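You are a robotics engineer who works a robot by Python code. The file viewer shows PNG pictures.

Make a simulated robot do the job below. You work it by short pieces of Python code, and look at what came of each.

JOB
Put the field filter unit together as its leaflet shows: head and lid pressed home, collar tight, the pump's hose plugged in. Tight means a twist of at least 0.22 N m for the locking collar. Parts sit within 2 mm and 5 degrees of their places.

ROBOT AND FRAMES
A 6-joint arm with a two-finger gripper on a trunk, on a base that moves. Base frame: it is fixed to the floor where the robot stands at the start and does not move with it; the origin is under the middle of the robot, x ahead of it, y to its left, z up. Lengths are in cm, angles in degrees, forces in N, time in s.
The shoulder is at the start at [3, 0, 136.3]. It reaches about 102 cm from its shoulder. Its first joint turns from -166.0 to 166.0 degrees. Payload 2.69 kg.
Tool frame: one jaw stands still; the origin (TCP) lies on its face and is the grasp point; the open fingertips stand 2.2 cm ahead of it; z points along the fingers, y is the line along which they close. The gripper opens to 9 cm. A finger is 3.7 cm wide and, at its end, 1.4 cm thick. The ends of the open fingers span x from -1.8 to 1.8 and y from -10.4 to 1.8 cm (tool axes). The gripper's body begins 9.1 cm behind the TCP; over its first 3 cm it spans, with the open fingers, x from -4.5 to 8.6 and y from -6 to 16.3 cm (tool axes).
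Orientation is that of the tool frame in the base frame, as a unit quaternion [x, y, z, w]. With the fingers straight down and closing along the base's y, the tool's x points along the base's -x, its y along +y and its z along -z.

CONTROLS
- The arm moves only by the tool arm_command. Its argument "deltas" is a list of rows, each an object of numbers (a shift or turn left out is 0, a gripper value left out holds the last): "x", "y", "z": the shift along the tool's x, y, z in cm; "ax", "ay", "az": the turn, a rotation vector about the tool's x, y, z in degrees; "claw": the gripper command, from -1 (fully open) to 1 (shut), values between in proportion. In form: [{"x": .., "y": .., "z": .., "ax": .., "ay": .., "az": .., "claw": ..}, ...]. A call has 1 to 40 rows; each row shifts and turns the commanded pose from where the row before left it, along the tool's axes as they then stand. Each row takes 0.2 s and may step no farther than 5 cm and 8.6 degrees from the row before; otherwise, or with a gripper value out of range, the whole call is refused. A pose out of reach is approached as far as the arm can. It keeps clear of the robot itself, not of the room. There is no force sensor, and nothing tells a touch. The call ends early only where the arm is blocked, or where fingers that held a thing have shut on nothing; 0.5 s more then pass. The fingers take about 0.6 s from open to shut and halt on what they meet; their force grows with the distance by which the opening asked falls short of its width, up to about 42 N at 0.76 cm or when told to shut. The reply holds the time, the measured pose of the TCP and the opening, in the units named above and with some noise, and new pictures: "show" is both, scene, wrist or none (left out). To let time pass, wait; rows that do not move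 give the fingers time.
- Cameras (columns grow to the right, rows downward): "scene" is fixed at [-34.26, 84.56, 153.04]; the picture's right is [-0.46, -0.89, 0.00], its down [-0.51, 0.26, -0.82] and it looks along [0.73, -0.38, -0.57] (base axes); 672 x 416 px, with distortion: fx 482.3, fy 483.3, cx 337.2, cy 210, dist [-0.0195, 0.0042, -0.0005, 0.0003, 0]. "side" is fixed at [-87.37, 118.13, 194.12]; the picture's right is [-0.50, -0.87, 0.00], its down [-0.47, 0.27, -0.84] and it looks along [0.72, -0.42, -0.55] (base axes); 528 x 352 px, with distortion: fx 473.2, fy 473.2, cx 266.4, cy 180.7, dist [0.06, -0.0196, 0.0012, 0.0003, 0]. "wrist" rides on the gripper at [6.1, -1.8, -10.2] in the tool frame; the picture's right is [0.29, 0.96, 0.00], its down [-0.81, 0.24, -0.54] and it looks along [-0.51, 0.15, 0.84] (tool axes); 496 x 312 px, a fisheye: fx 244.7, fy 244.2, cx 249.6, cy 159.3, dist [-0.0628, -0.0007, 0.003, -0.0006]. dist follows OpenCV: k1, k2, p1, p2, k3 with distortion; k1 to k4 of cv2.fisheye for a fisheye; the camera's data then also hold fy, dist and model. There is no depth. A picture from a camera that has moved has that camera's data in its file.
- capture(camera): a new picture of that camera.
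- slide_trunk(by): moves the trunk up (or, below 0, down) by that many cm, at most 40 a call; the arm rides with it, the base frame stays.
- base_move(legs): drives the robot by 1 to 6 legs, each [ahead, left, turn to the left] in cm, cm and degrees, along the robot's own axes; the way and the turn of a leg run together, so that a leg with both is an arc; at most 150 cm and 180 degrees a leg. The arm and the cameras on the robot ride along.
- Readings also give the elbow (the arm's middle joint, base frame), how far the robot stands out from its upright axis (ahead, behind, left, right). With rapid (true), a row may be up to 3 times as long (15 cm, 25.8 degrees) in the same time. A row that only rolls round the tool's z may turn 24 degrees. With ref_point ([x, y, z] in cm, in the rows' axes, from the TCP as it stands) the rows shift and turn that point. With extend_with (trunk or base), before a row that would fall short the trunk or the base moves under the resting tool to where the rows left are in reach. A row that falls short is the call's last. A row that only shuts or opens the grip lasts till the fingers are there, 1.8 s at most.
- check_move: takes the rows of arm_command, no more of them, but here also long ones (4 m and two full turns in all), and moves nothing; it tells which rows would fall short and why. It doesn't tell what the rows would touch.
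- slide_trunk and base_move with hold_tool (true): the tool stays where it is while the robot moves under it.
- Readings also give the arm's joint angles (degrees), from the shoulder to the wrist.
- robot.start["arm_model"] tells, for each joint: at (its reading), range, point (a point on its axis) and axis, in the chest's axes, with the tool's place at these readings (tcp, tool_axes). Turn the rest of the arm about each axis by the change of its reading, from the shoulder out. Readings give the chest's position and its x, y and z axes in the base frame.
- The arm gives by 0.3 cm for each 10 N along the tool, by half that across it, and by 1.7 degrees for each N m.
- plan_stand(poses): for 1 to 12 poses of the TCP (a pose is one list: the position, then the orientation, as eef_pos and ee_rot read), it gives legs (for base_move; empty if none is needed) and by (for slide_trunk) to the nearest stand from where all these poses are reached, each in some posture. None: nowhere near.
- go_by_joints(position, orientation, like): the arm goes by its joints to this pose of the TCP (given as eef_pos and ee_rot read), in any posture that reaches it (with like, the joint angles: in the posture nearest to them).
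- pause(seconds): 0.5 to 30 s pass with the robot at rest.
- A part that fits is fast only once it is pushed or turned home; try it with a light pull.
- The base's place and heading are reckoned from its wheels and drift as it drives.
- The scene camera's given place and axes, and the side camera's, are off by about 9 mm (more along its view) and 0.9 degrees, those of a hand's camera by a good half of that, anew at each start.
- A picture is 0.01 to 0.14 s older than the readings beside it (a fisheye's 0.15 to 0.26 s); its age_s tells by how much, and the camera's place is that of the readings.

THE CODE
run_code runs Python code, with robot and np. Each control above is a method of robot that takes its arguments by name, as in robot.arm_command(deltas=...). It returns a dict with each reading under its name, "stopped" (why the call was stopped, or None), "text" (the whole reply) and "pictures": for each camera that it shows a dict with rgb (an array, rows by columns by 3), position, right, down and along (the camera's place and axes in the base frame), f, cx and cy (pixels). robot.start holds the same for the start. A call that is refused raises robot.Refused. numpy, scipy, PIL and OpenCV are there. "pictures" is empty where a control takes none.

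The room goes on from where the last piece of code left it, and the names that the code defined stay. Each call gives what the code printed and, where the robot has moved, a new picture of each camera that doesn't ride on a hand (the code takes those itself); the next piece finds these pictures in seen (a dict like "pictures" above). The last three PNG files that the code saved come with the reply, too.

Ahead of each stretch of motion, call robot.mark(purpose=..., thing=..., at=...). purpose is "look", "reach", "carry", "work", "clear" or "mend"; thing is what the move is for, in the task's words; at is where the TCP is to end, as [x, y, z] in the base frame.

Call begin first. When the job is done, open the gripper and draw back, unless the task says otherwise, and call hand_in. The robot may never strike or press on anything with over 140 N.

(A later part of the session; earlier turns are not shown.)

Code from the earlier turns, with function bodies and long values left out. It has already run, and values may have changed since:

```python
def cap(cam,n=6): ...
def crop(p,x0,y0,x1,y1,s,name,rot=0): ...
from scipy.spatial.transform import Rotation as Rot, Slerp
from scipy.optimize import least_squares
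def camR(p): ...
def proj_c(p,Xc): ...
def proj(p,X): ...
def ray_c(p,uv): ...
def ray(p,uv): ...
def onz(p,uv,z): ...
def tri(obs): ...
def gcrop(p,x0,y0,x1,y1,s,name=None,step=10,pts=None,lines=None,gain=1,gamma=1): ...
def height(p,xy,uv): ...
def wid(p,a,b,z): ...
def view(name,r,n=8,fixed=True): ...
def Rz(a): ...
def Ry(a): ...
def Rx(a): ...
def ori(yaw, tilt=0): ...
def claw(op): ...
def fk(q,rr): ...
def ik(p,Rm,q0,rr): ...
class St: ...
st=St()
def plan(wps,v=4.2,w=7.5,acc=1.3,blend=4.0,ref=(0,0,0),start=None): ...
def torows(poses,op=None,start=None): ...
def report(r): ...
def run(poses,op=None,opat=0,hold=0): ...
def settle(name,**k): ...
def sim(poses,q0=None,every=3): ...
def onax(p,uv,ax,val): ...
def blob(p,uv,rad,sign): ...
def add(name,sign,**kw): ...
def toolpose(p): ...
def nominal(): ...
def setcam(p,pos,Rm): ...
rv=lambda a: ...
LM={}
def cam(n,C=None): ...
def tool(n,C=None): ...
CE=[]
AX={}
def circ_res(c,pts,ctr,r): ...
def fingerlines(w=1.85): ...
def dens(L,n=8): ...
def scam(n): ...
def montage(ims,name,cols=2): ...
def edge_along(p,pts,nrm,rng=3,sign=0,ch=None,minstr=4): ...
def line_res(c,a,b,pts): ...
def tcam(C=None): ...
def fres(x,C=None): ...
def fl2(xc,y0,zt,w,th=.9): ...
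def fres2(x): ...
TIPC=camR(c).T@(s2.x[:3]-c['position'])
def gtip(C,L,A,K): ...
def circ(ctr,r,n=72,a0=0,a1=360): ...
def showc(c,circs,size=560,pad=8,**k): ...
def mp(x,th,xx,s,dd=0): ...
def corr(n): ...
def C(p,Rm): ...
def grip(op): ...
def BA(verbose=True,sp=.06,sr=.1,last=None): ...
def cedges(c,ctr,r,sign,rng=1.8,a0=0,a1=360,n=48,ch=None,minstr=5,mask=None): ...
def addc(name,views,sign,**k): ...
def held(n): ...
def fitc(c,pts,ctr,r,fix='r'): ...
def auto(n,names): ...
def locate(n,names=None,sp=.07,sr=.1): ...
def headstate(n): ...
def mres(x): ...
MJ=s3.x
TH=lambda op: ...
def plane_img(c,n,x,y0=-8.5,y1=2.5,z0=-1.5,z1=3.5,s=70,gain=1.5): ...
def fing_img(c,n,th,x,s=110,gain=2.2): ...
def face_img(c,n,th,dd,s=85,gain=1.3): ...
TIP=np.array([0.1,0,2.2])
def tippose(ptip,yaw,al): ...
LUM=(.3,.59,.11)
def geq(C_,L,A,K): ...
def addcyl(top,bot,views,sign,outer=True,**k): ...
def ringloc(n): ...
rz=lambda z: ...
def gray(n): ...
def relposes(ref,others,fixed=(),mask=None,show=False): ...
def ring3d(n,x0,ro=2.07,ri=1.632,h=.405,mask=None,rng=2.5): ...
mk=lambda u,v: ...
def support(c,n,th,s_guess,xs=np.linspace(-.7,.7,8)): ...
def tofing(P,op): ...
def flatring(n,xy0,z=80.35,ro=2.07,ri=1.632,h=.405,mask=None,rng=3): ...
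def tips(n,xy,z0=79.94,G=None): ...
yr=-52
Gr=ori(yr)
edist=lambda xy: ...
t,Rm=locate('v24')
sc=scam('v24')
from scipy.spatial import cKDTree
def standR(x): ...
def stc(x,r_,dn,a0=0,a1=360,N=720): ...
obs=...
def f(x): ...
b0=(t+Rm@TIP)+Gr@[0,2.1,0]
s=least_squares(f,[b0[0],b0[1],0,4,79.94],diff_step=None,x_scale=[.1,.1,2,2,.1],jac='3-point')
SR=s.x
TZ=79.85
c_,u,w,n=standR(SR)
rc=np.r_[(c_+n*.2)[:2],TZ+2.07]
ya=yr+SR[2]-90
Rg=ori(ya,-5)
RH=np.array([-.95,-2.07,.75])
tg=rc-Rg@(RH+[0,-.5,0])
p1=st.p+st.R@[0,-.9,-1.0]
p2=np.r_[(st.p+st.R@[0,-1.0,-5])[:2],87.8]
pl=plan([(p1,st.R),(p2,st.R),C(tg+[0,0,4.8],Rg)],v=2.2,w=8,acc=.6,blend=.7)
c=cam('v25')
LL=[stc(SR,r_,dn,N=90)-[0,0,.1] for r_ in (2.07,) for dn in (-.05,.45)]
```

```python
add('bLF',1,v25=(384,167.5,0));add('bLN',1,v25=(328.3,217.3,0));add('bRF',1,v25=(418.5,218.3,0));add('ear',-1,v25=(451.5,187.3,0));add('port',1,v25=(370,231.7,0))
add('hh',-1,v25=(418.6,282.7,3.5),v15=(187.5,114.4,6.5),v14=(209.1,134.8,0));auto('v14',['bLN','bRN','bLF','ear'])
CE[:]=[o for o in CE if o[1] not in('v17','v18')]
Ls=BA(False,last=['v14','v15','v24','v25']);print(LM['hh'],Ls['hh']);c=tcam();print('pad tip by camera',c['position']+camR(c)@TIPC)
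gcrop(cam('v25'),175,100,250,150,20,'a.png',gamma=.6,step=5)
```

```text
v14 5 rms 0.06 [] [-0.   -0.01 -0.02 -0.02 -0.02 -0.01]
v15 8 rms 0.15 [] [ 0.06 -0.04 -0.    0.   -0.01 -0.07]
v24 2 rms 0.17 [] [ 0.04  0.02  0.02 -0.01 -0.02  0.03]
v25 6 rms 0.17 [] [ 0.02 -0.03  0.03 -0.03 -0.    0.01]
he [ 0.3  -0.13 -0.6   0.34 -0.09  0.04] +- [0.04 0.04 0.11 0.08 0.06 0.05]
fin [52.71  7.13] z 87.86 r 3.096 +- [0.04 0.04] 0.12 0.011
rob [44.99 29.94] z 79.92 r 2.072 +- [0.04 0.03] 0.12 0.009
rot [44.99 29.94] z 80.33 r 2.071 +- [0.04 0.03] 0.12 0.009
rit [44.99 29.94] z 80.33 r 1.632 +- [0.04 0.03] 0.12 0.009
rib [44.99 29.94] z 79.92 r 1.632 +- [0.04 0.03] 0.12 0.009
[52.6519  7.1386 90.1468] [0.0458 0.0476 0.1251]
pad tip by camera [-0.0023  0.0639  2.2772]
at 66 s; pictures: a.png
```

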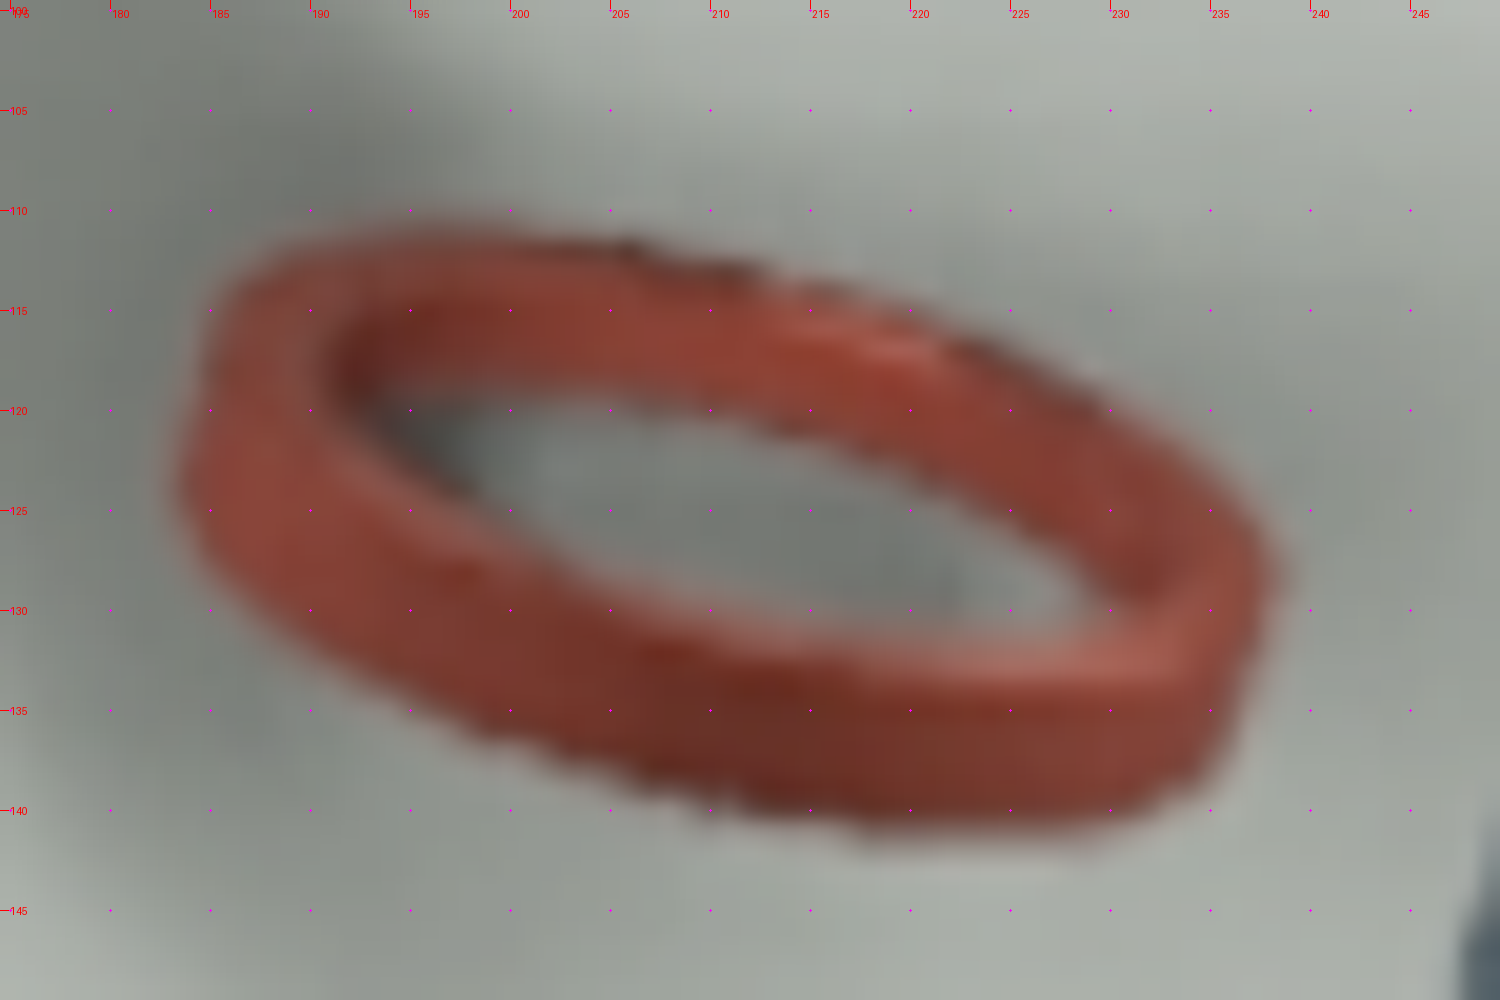

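```python
def cylfit(cams,ctr,Rb,ro,ri,h,sig=(1,1,1,10,10,.002,.002,.002),rngs=(3,1.5,1.2),sign=1,minstr=4,ch=LUM,verbose=True):
    """cams: list of (camera,mask). Rb: third column is the axis. returns centre(mid), R, ro, ri, h"""
    x=np.zeros(8);sig=np.array(sig,float)
    def un(x): return np.array(ctr)+x[:3],Rb@rv([x[3],x[4],0]),ro+x[5],ri+x[6],h+x[7]
    def fr(c0,x):
        c_,Rr=un(x)[:2];return setcam(c0,Rr.T@(c0['position']-c_),Rr.T@camR(c0))
    for rng in rngs:
        E=[];_,_,o_,i_,h_=un(x)
        for c0,mask in cams:
            c=fr(c0,x);d=c['position'][:2];az=np.degrees(np.arctan2(d[1],d[0]));up=np.sign(c['position'][2])
            for k,r_,sg,zn in ((2,o_,1,-1),(3,i_,-1,1)):
                if r_<.1:continue
                hw=np.degrees(np.arccos(min(1,r_/np.linalg.norm(d))))
                for z,a0,a1 in ((zn*up,az-hw+4,az+hw-4),(-zn*up,az+hw+4,az+356-hw)):
                    if k==3:
                        cut=np.degrees(np.arcsin(min(1,h_*np.linalg.norm(d)/abs(c['position'][2])/2/r_)));a0+=cut;a1-=cut
                    if a1-a0<10:continue
                    e=cedges(c,np.array([0,0,z*h_/2]),r_,sg*sign,rng,a0,a1,int((a1-a0)/4),ch,minstr,mask)
                    if len(e):E.append((c0,e,z,k))
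        def rs(c,e,z,r_):
            q=proj(c,circ([0,0,z],r_,720));i=cKDTree(q[:-1]).query(e)[1];T=q[i+1]-q[i];T/=np.linalg.norm(T,axis=1)[:,None];d=e-q[i];return d[:,0]*T[:,1]-d[:,1]*T[:,0]
        s=least_squares(lambda x:np.concatenate([rs(fr(c0,x),e,z*un(x)[4]/2,un(x)[k])/.5 for c0,e,z,k in E]+[x/sig]),x,loss='soft_l1',f_scale=1,diff_step=None,jac='3-point');x=s.x
    o=un(x)
    if verbose:print('centre',np.round(o[0],2),'axis',np.round(o[1][:,2],3),'rot',np.round(x[3:5],1),'ro ri h',np.round(o[2:],3),'rms %.2f'%(np.std(s.fun)*.5),len(s.fun),'sd',np.round(np.sqrt(np.diag(np.linalg.inv(s.jac.T@s.jac))),2))
    return o
def cyllines(c,o):
    c_,Rr,ro,ri,h=o;return [proj(c,c_+circ([0,0,z],r_)@Rr.T) for r_ in (ro,ri) if r_>.1 for z in (h/2,-h/2)]
def showl(c,Ls,size=800,pad=8,**k):
    a=np.concatenate(Ls);lo=np.maximum(a.min(0)-pad,0).astype(int);hi=(a.max(0)+pad).astype(int)
    return gcrop(c,lo[0],lo[1],hi[0],hi[1],size/max(hi-lo),lines=Ls,**k)
c=cam('v25');Rb=np.stack([u,-w,n],1);print(np.linalg.det(Rb))
g=onz(c,(210.8,126.3),rc[2])
o=cylfit([(c,None)],g,Rb,2.07,1.63,.5,sig=(1,1,.05,5,5,.01,.01,.1))
o=cylfit([(c,None),(cam('v24'),lambda u,v:v<168 and u>279+(v-135)*.25+1.5)],*o,sig=(1,1,1,5,5,.1,.1,.1))
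o1=cylfit([(c,None)],*o,sig=(1,1,.03,1,1,.002,.002,.002))
montage([showl(c,cyllines(c,o1),gamma=.6),showl(cam('v24'),cyllines(cam('v24'),o),gamma=.6)],'a.png')
t,Rm=tool('v25');print(Rm.T@(o1[0]-t),Rm.T@o1[1][:,2]);corr('v25')
```

```text
1.0000000000000002
centre [43.22 28.69 81.9 ] axis [0.778 0.628 0.021] rot [1.4 1.5] ro ri h [2.06  1.633 0.513] rms 0.41 139 sd [0.02 0.01 0.05 0.24 0.26 0.01 0.01 0.01]
centre [43.25 28.67 81.96] axis [0.775 0.632 0.008] rot [-0.8 -0.3] ro ri h [1.996 1.758 0.608] rms 0.42 203 sd [0.   0.01 0.01 0.15 0.26 0.01 0.02 0.02]
centre [43.25 28.71 82.  ] axis [0.778 0.628 0.009] rot [0.1 0.3] ro ri h [1.997 1.758 0.608] rms 0.39 135 sd [0.02 0.01 0.05 0.21 0.26 0.   0.   0.  ]
[-1.33   -2.5912  5.3557] [0.9968 0.0224 0.0763]
cmd-true [ 0.21 -0.18 -0.13] [0.24 0.12 0.04]
at 66 s; pictures: a.png
```

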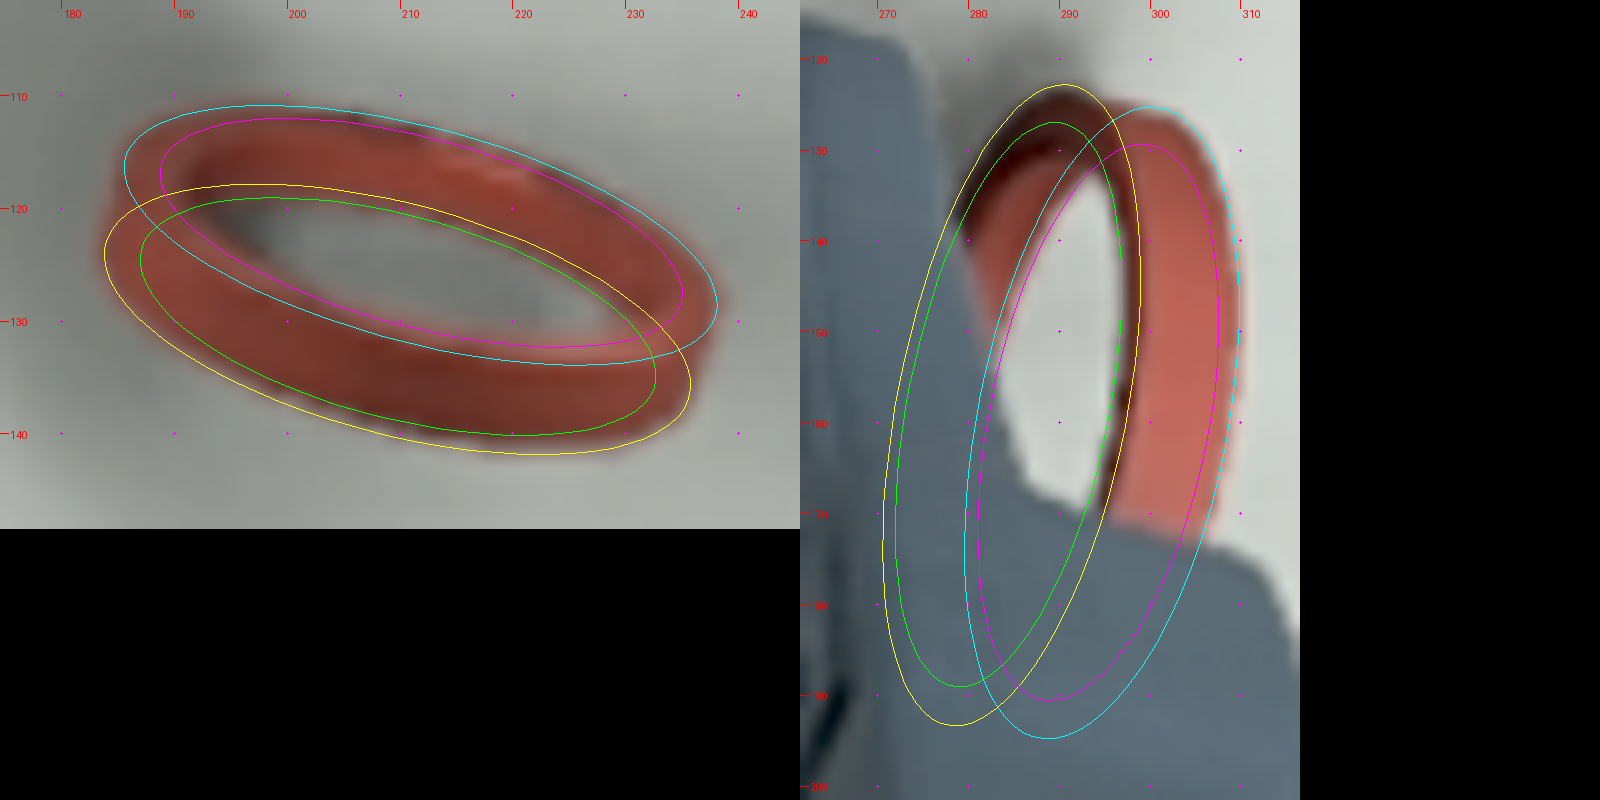

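```python
rc=np.array([43.23,28.70,81.92]);ya=-141.1;Rg=ori(ya,-5);RH=np.array([-.8,-2.03,.75]);RB=o1[1]
run(plan([C(rc-Rg@(RH+[0,-.5,0])+[0,0,1.5],Rg),C(rc-Rg@(RH+[0,-.15,0]),Rg)],v=1.3,acc=.5,blend=.6))
p=settle('v26');c=cam('v26')
o=cylfit([(c,None)],rc,RB,2.06,1.64,.53,sig=(1,1,.05,1,1,.002,.002,.002),rngs=(4,2,1.2))
t,Rm=tool('v26');print(Rm.T@(o[0]-t),Rm.T@o[1][:,2])
montage([showl(c,cyllines(c,o),gamma=.6,pad=35),showc(scam('v26'),[(rc,.05)],size=700,pad=30,gamma=.8)],'a.png')
```

```text
t 68.0 pos [45.17, 27.33, 82.71] err [-0.21  0.04  0.11] rot err [-0.02 -0.27  0.15] open 5.25 q [7.0, 56.7, 0.0, 125.7, 148.4, 7.3, -14.2]  
v26 pos [45.18, 27.33, 82.72] err [-0.2   0.04  0.12] rot [ 0.06 -0.33  0.16] open 5.25
centre [43.19 28.7  81.95] axis [0.779 0.627 0.02 ] rot [0.6 0.1] ro ri h [2.06 1.64 0.53] rms 0.28 97 sd [0.02 0.01 0.04 0.23 0.24 0.   0.   0.  ]
[-0.7623 -2.3218  0.7431] [0.9974 0.0046 0.0723]
at 69 s; pictures: scene, side, a.png
```

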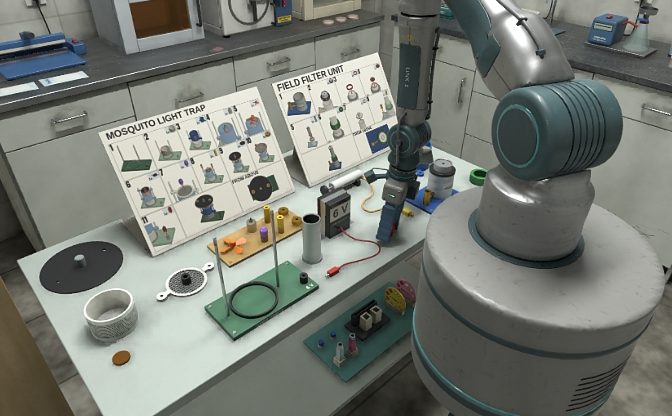

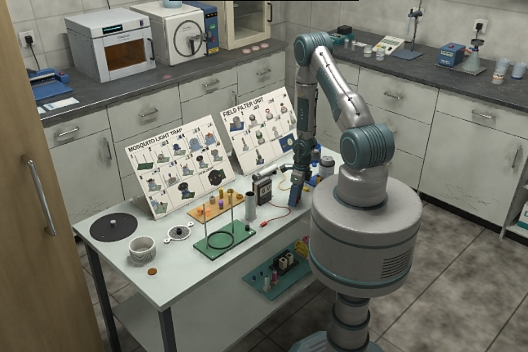

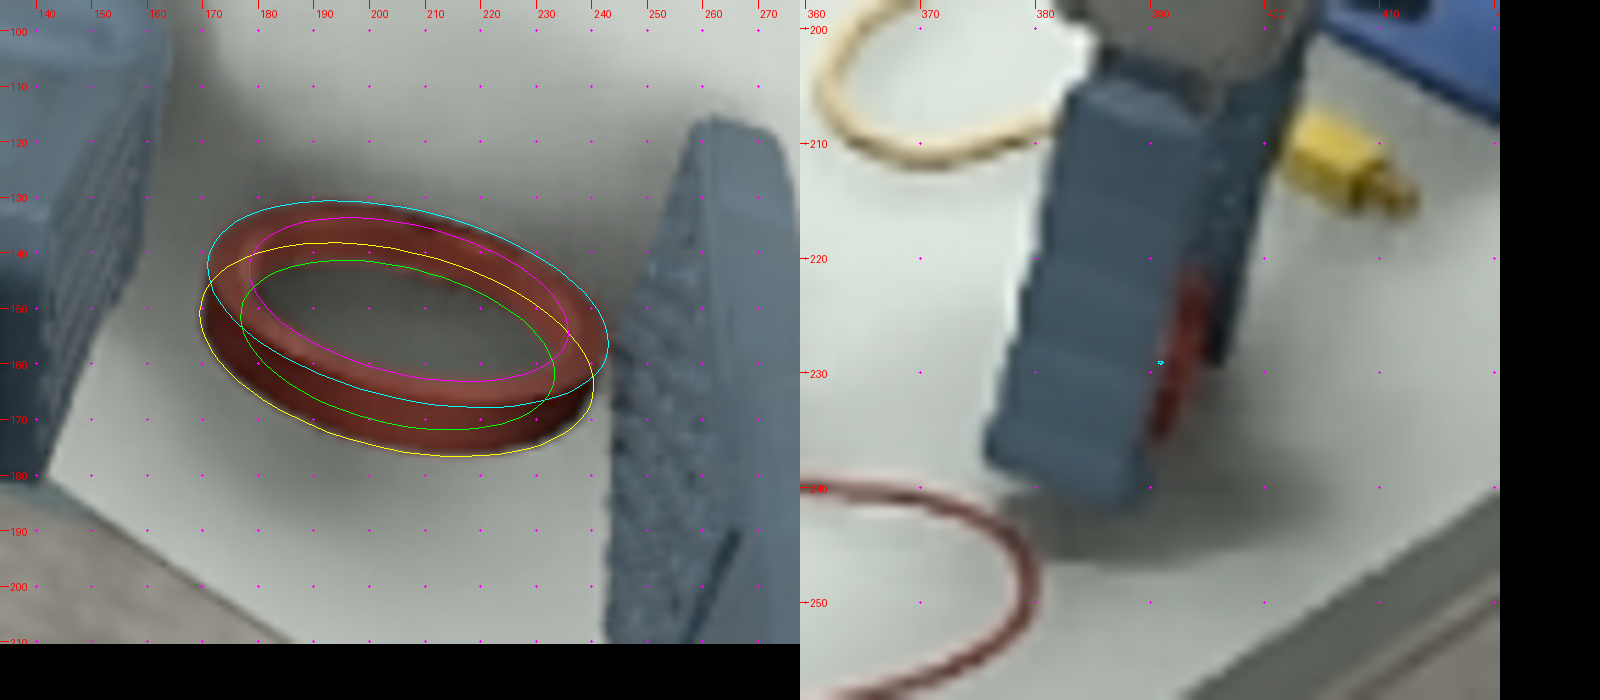

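```python
run([(st.p+st.R@[0,-.22,0],st.R)],op=4.6,hold=1)
grip(3.75)
robot.mark(purpose='carry',thing='red sealing ring',at=[53.4,5.1,91.9])
run(plan([(st.p+[0,0,3],st.R)],v=1.5,acc=.4))
p=settle('v27');c=held('v27')
oh=cylfit([(c,lambda u,v:u>188)],[-.76,-2.03,.75],Rm.T@o[1],2.06,1.64,.53,sig=(1,1,.3,10,10,.002,.002,.002),rngs=(4,2,1.2))
montage([showl(c,cyllines(c,oh),gamma=.6,pad=35),showc(scam('v27'),[(rc+[0,0,3],.05)],size=700,pad=30,gamma=.8)],'a.png')
```

```text
t 69.0 pos [45.03, 27.5, 82.75] err [-0.21  0.04  0.15] rot err [-0.02 -0.27  0.25] open 4.66 q [6.8, 56.7, 0.0, 126.0, 149.1, 7.5, -14.8]  
t 69.6 pos [45.06, 27.49, 82.71] err [-0.18  0.03  0.11] rot err [-0.02 -0.27  0.25] open 3.96 q [6.7, 56.6, 0.0, 126.1, 148.7, 7.4, -14.3]  
t 71.2 pos [45.06, 27.42, 85.56] err [-0.18 -0.04 -0.04] rot err [ 0.01 -0.01  0.12] open 3.96 q [6.7, 52.0, 0.0, 128.1, 134.5, 5.3, 0.1]  
v27 pos [45.06, 27.42, 85.55] err [-0.18 -0.04 -0.05] rot [ 0.04 -0.12  0.18] open 3.96
centre [-0.73 -2.02  0.7 ] axis [0.997 0.011 0.071] rot [0.1 0.3] ro ri h [2.059 1.642 0.529] rms 0.29 125 sd [0.04 0.01 0.07 0.26 0.23 0.   0.   0.  ]
at 72 s; pictures: scene, side, a.png
```

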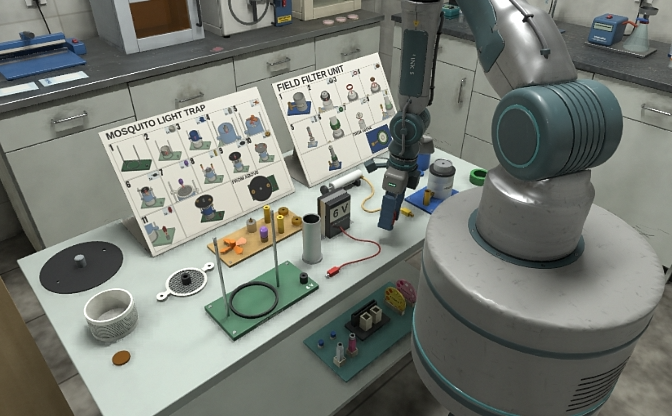

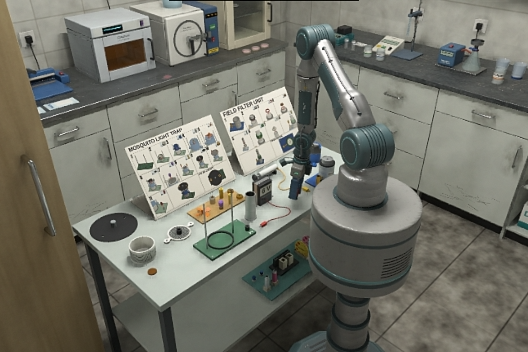

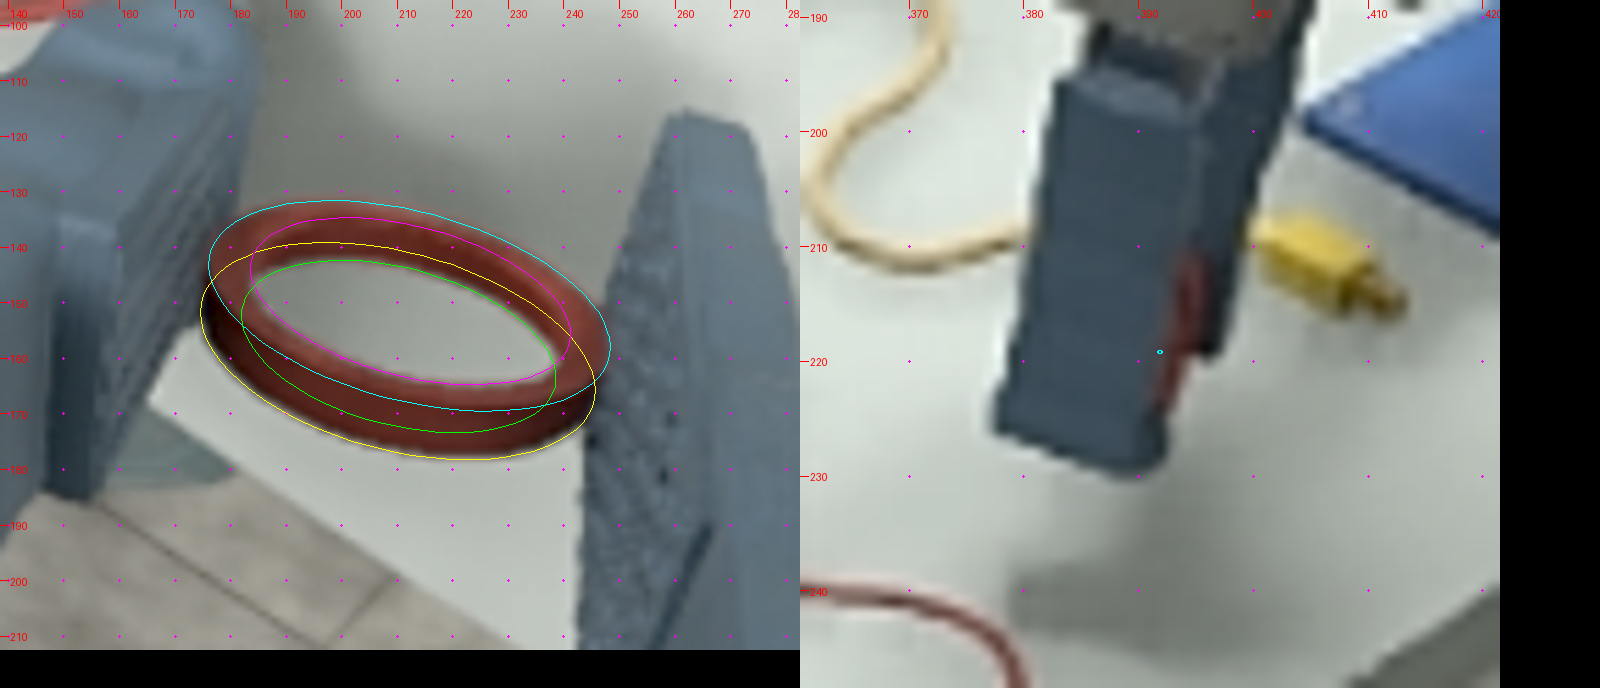

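```python
def level(Rb_,a):
    v=Rb_@a;v/=np.linalg.norm(v);k=np.cross(v,[0,0,1]);s_=np.linalg.norm(k)
    return Rot.from_rotvec(k/(s_+1e-12)*np.arctan2(s_,v[2])).as_matrix()@Rb_
HH=np.r_[(LM['hh'][:2]*.7+AX['flask']*.3),LM['hh'][2]];print(HH)
Rp=level(ori(ya,-90),oh[1][:,2]);rh=oh[0].copy()
st.dp=np.array([.15,-.05,-.05]);st.dR=np.eye(3)
cur=st.p+st.R@rh
pl=plan([(cur+[1.5,-3,9],ori(ya,-25)),(HH+[-1.5,3.5,8],ori(ya,-85)),(HH+[0,0,4.0]+st.dp,Rp)],ref=rh,v=3.5,w=7,blend=3)
sim(pl);print(robot.check_move(deltas=torows(pl))['text'])
BODY=np.array([[x,y,z] for x in(-4.5,4.5) for y in(-6,4,10,16.3) for z in(-9.1,-17)]+[[8.6,-2,-9.1],[8.6,-2,-13]]+[[x,y,-23.8] for x in(-6,6) for y in (-6,6)])
def clear(pl,every=2):
    for i,(p_,R_) in enumerate(pl):
        if i%every==0 or i==len(pl)-1:
            B=p_+BODY@R_.T;k=B[:,2].argmin();print(i,'lowest body point',np.round(B[k],1),'min dist to robot axis %.1f'%np.hypot(B[:,0]-2.3,B[:,1]-30.4).min())
clear(pl)
```

```text
[52.67    7.1349 90.1468]
0 [45.3 27.2 86.3] [  8.  52. 128. 127.   6.   6.] 0.0
3 [46.5 24.4 93.8] [ 20.  42. 135. 115.  22.   7.] 0.0
6 [48.2 19.3 96.2] [ 36.  46. 132. 104.  43.   3.] 0.0
9 [50.  14.1 97.6] [ 47.  55. 122.  93.  64.   3.] 0.0
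12 [51.9  8.8 98.4] [ 52.  67. 108.  89.  84.   5.] 0.0
15 [53.5  5.1 94.8] [54. 79. 93. 88. 94.  8.] 0.0
every row is in reach
0 lowest body point [51.3 11.1 94.8] min dist to robot axis 32.8
2 lowest body point [50.8  8.5 98.5] min dist to robot axis 31.2
4 lowest body point [ 50.6   4.8 100.8] min dist to robot axis 30.7
6 lowest body point [37.  18.  99.6] min dist to robot axis 32.4
8 lowest body point [37.8 14.2 98.3] min dist to robot axis 35.2
10 lowest body point [39.  10.7 96.8] min dist to robot axis 38.5
12 lowest body point [40.8  7.5 94.8] min dist to robot axis 42.0
14 lowest body point [31.3 -4.6 88.1] min dist to robot axis 45.3
15 lowest body point [31.6 -5.  87. ] min dist to robot axis 45.8
at 72 s; pictures: scene, side
```

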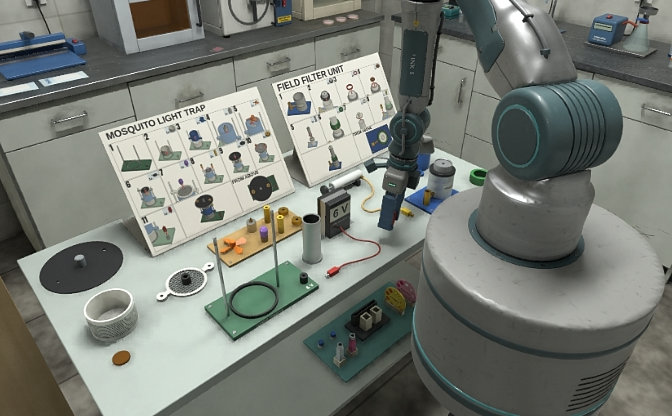

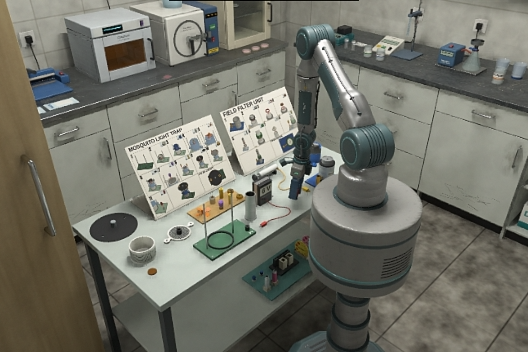

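```python
run(pl)
p=settle('v28');c=cam('v28')
gcrop(c,0,0,496,312,3,'a.png',step=20,lines=[proj(c,circ(HH+[0,0,.22],2.44))]+cyllines(held('v28'),oh)[:1],pts=proj(c,np.array(list(LM.values()))))
showc(scam('v28'),[(HH+[0,0,2],.05)],size=900,pad=35,gamma=.8).save('b.png')
print({k:np.round(proj(c,x)[0],1).tolist() for k,x in LM.items()})
```

```text
t 76.0 pos [53.22, 5.26, 94.94] err [-0.28  0.21  0.14] rot err [-0.09  0.07  0.02] open 3.96 q [53.9, 77.4, 0.0, 94.8, 88.2, 94.2, 6.9]  
v28 pos [53.22, 5.26, 94.94] err [-0.28  0.21  0.14] rot [-0.03  0.14 -0.11] open 3.96
{'bLF': [145.1, 216.4], 'bLN': [96.9, 253.9], 'ear': [268.5, 240.7], 'nut1': [86.8, 106.1], 'nut2': [106.3, 100.9], 'sp1': [77.8, 86.9], 'gA': [31.5, 106.8], 'gB': [-6.2, 96.5], 'gC': [16.8, 88.7], 'headhole': [4.9, 79.4], 'disc': [10.0, 81.0], 'ge1': [52.5, 86.6], 'ge2': [37.4, 79.8], 'ring': [47.9, 173.9], 'tubetop': [35.0, 69.3], 'sock': [7.0, 107.1], 't1': [99.8, 111.2], 't2': [50.6, 91.7], 'batscr': [84.0, 145.5], 'flask': [197.1, 234.9], 'port': [121.8, 219.1], 'rod1': [11.9, 24.1], 'rod2': [18.3, 22.5], 'lidhole': [86.3, 69.1], 'bRN': [204.3, 332.5], 'bRF': [240.6, 274.5], 'sp2': [96.7, 83.0], 'corner': [359.1, 424.4], 'cornerL': [-20.2, 88.3], 'hh': [200.4, 208.5]}
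at 77 s; pictures: scene, side, a.png, b.png
```

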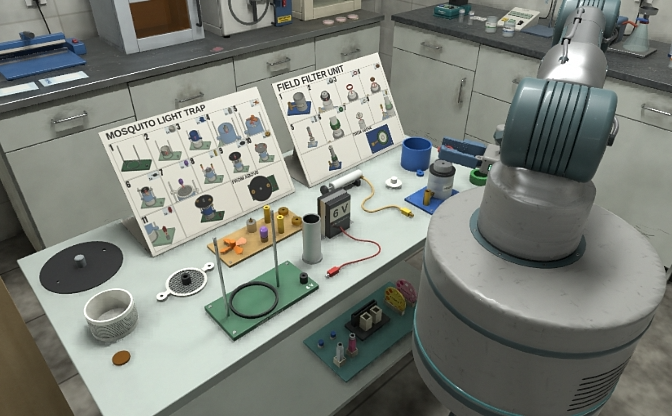

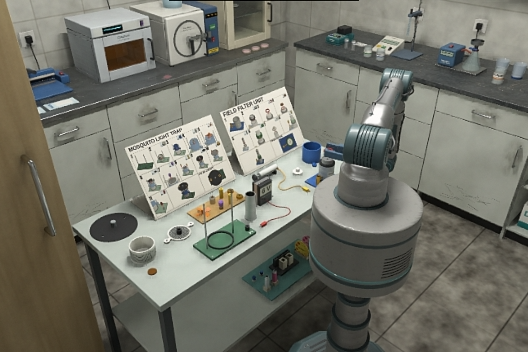

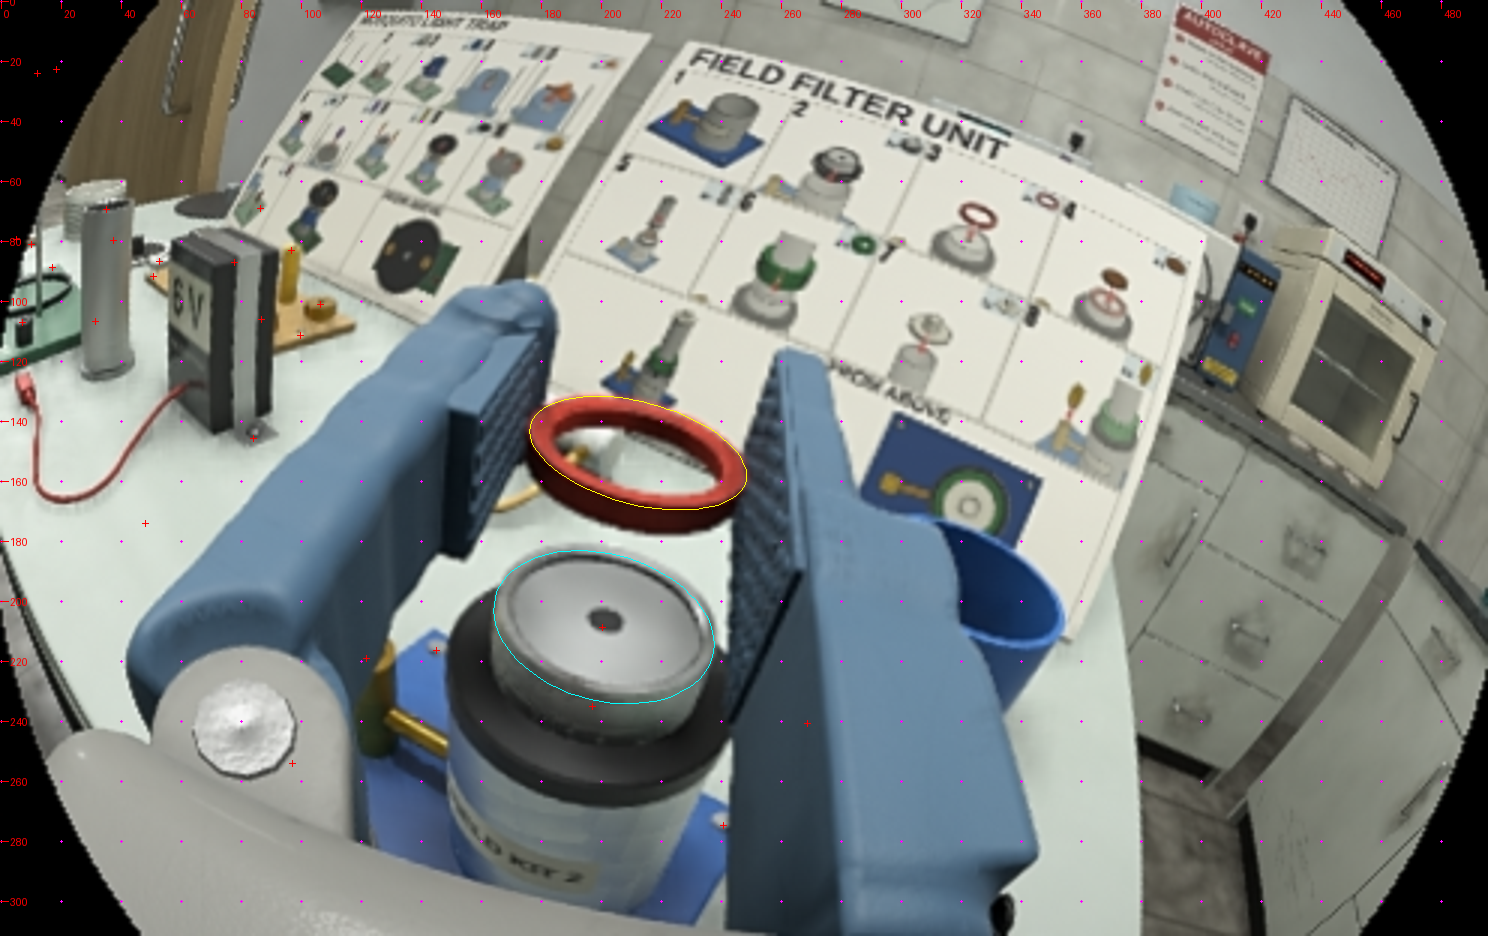

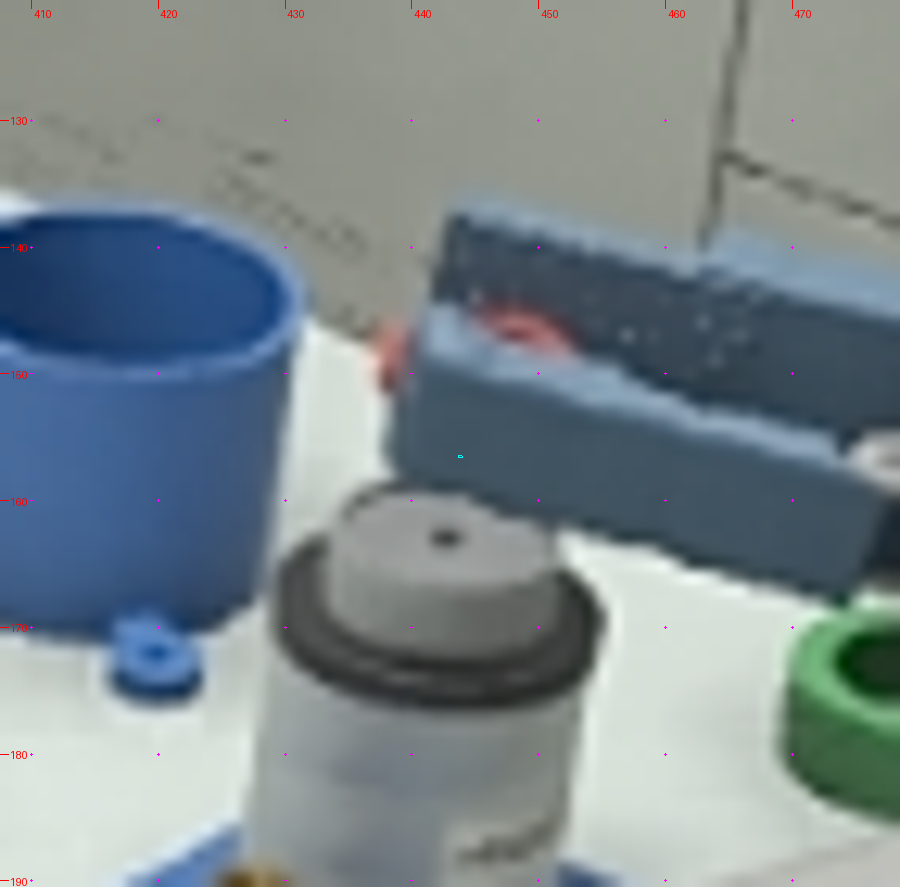

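```python
add('hh',-1,v28=(201.3,206.3,8));add('bLF',1,v28=(145,214.5,0));add('bRF',1,v28=(240.3,272.5,0));add('nut2',-1,v28=(106.6,100,0));add('tubetop',-1,v28=(35.3,68.3,0));add('batscr',1,v28=(84.3,143.8,0))
Ls=BA(False,last=['v14','v15','v25','v28']);print(LM['hh'],Ls['hh']);c=tcam();print('pad tip by camera',c['position']+camR(c)@TIPC)
HH=LM['hh'].copy();c=cam('v28')
montage([gcrop(c,155,175,247,250,9,step=0,gamma=1.2),showc(c,[(HH+[0,0,.25],2.44),(HH,2.1),(HH+[0,0,.25],2.25)],size=830),gcrop(c,125,85,205,195,7,step=0),showc(cam('v14'),[(HH+[0,0,.25],2.44),(HH,2.1),(HH+[0,0,.25],2.25)],size=780)],'a.png')
c=held('v28');oh2=cylfit([(c,lambda u,v:u>180 and u<243)],oh[0],oh[1],2.06,1.64,.53,sig=(1,1,1,10,10,.002,.002,.002),rngs=(2,1.2))
c=held('v27');oh=cylfit([(c,lambda u,v:u>188)],oh[0],oh[1],2.06,1.64,.53,sig=(1,1,1,10,10,.002,.002,.002),rngs=(2,1.2))
```

```text
v14 5 rms 0.04 [] [-0.   -0.01 -0.01 -0.01 -0.02 -0.01]
v15 8 rms 0.15 [] [ 0.06 -0.04  0.    0.01  0.   -0.07]
v25 6 rms 0.18 [] [ 0.03 -0.03  0.02 -0.01  0.01  0.02]
v28 6 rms 0.16 [] [-0.02 -0.   -0.01 -0.04 -0.01 -0.01]
he [ 0.3  -0.12 -0.7   0.33 -0.07  0.02] +- [0.04 0.03 0.05 0.07 0.05 0.05]
fin [52.72  7.14] z 87.97 r 3.095 +- [0.04 0.03] 0.07 0.011
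rob [45.   29.95] z 80.03 r 2.071 +- [0.04 0.03] 0.07 0.009
rot [45.   29.95] z 80.44 r 2.071 +- [0.04 0.03] 0.07 0.009
rit [45.   29.95] z 80.44 r 1.632 +- [0.04 0.03] 0.07 0.009
rib [45.   29.95] z 80.03 r 1.632 +- [0.04 0.03] 0.07 0.009
[52.6808  7.1206 90.2173] [0.0421 0.0344 0.0544]
pad tip by camera [-0.0043  0.0733  2.1711]
centre [-0.71 -2.01  0.57] axis [0.997 0.016 0.076] rot [-0.3  0.3] ro ri h [2.059 1.641 0.529] rms 0.31 118 sd [0.04 0.01 0.06 0.27 0.23 0.   0.   0.  ]
centre [-0.73 -2.01  0.59] axis [0.997 0.01  0.071] rot [ 0. -0.] ro ri h [2.059 1.642 0.529] rms 0.27 124 sd [0.05 0.01 0.07 0.27 0.23 0.   0.   0.  ]
at 77 s; pictures: a.png
```

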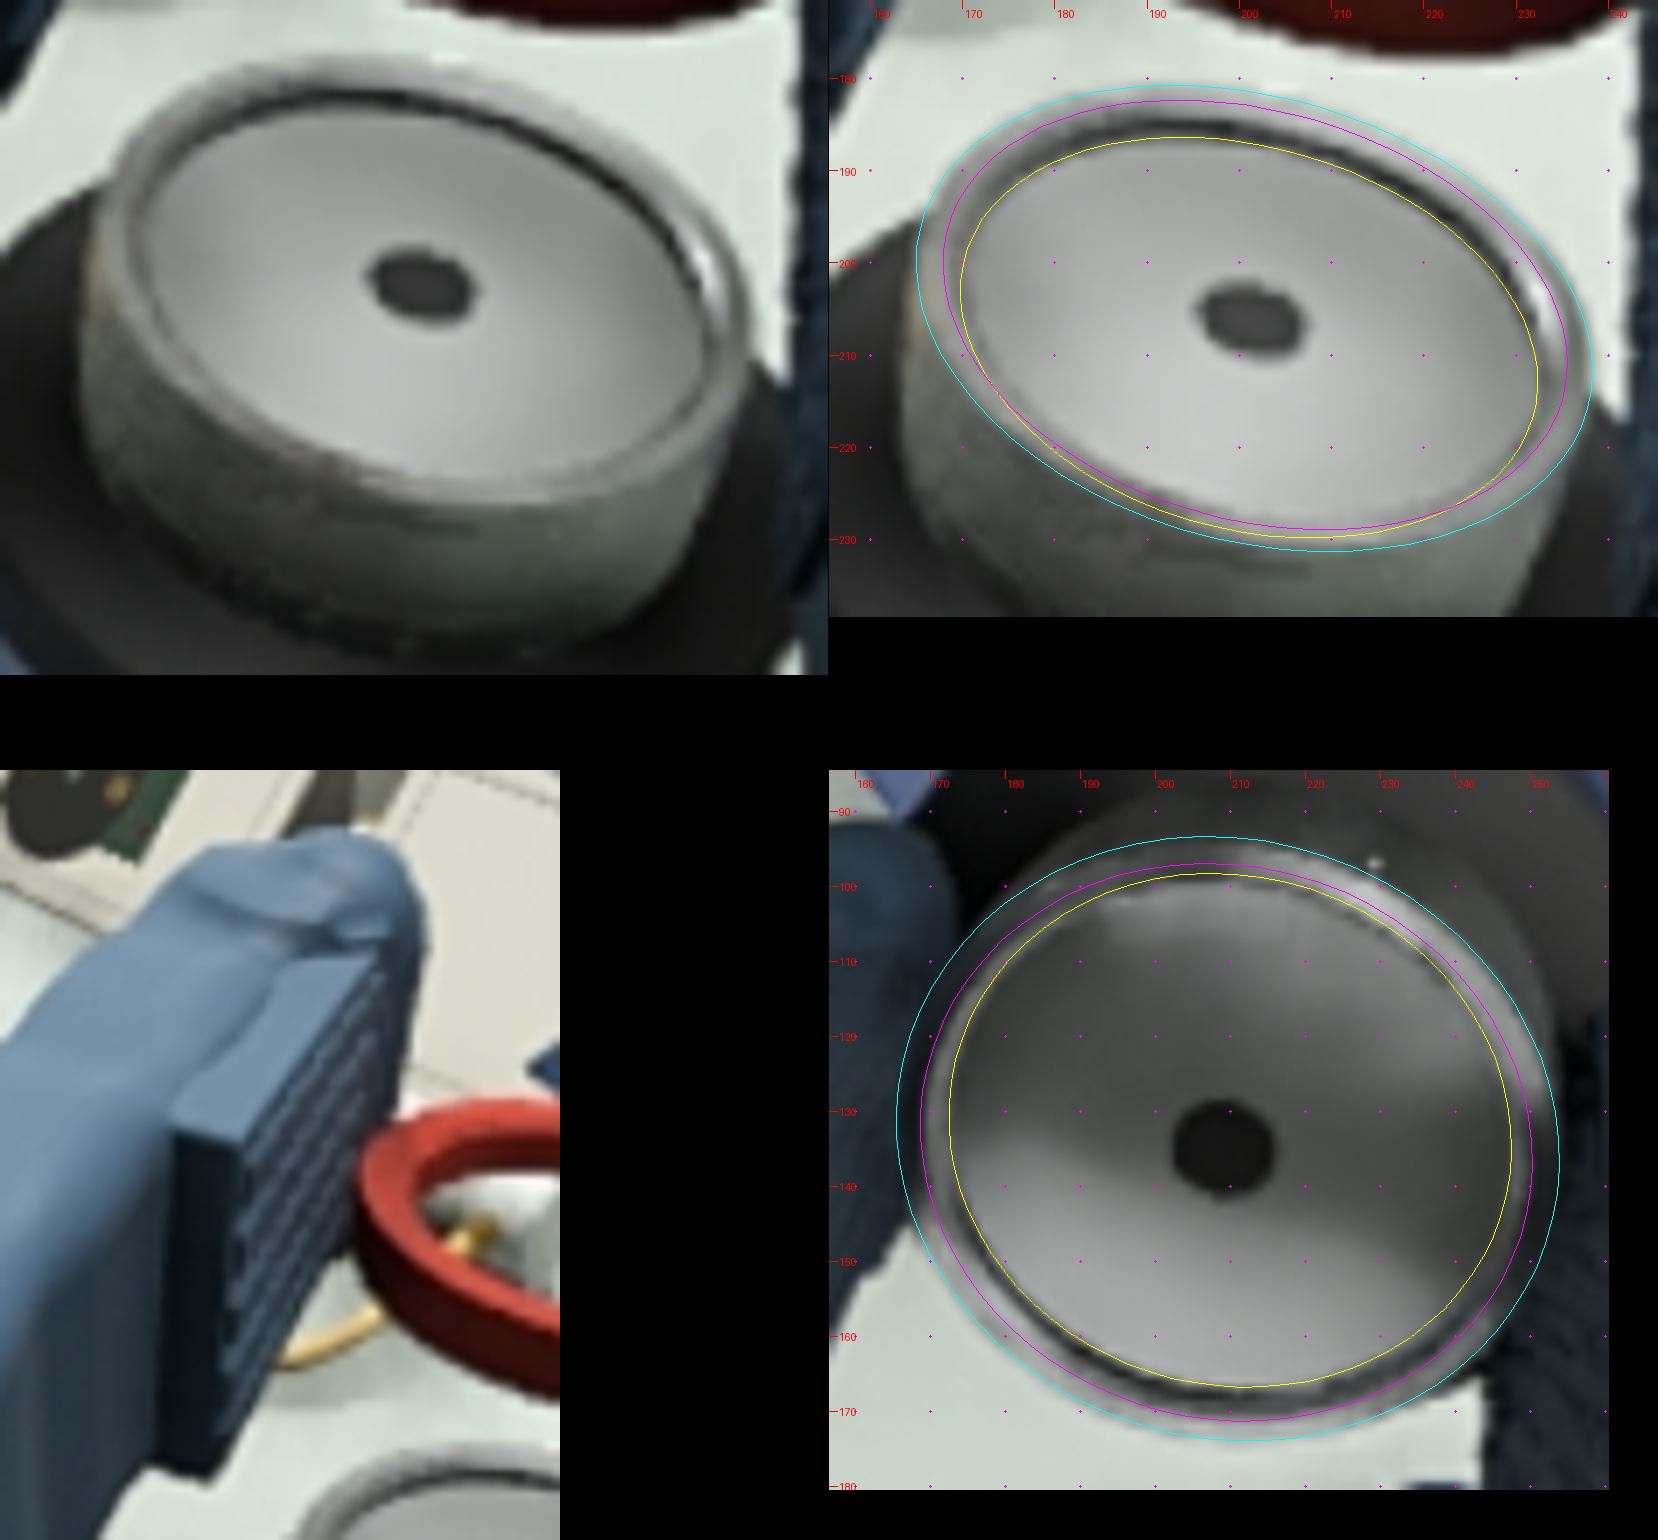

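```python
MJ[0]+=.02;MJ[1]-=.09;TZ=79.97
rh=(oh[0]+oh2[0])/2;Rp=level(ori(ya,-90),oh2[1][:,2]);corr('v28')
run(plan([C(HH+[0,0,1.25]-Rp@rh,Rp)],v=1,acc=.4))
p=settle('v29');c=cam('v29')
gcrop(c,0,0,496,312,3,'a.png',step=20,lines=[proj(c,circ(HH+[0,0,.25],2.44))]+cyllines(held('v29'),oh)[:1],pts=proj(c,np.array(list(LM.values()))))
showc(c,[(HH+[0,0,.25],2.44),(HH-[0,0,2.2],3.45)],size=1100).save('b.png')
```

```text
cmd-true [ 0.3  -0.19 -0.24] [ 0.1  -0.1   0.05]
t 77.9 pos [53.51, 5.15, 92.25] err [-0.23  0.17  0.32] rot err [ 0.2  -0.11 -0.07] open 3.96 q [53.6, 81.8, 0.0, 90.3, 88.5, 94.9, 7.0]  
v29 pos [53.51, 5.14, 92.23] err [-0.23  0.16  0.3 ] rot [ 0.33 -0.   -0.03] open 3.96
at 78 s; pictures: scene, side, a.png, b.png
```

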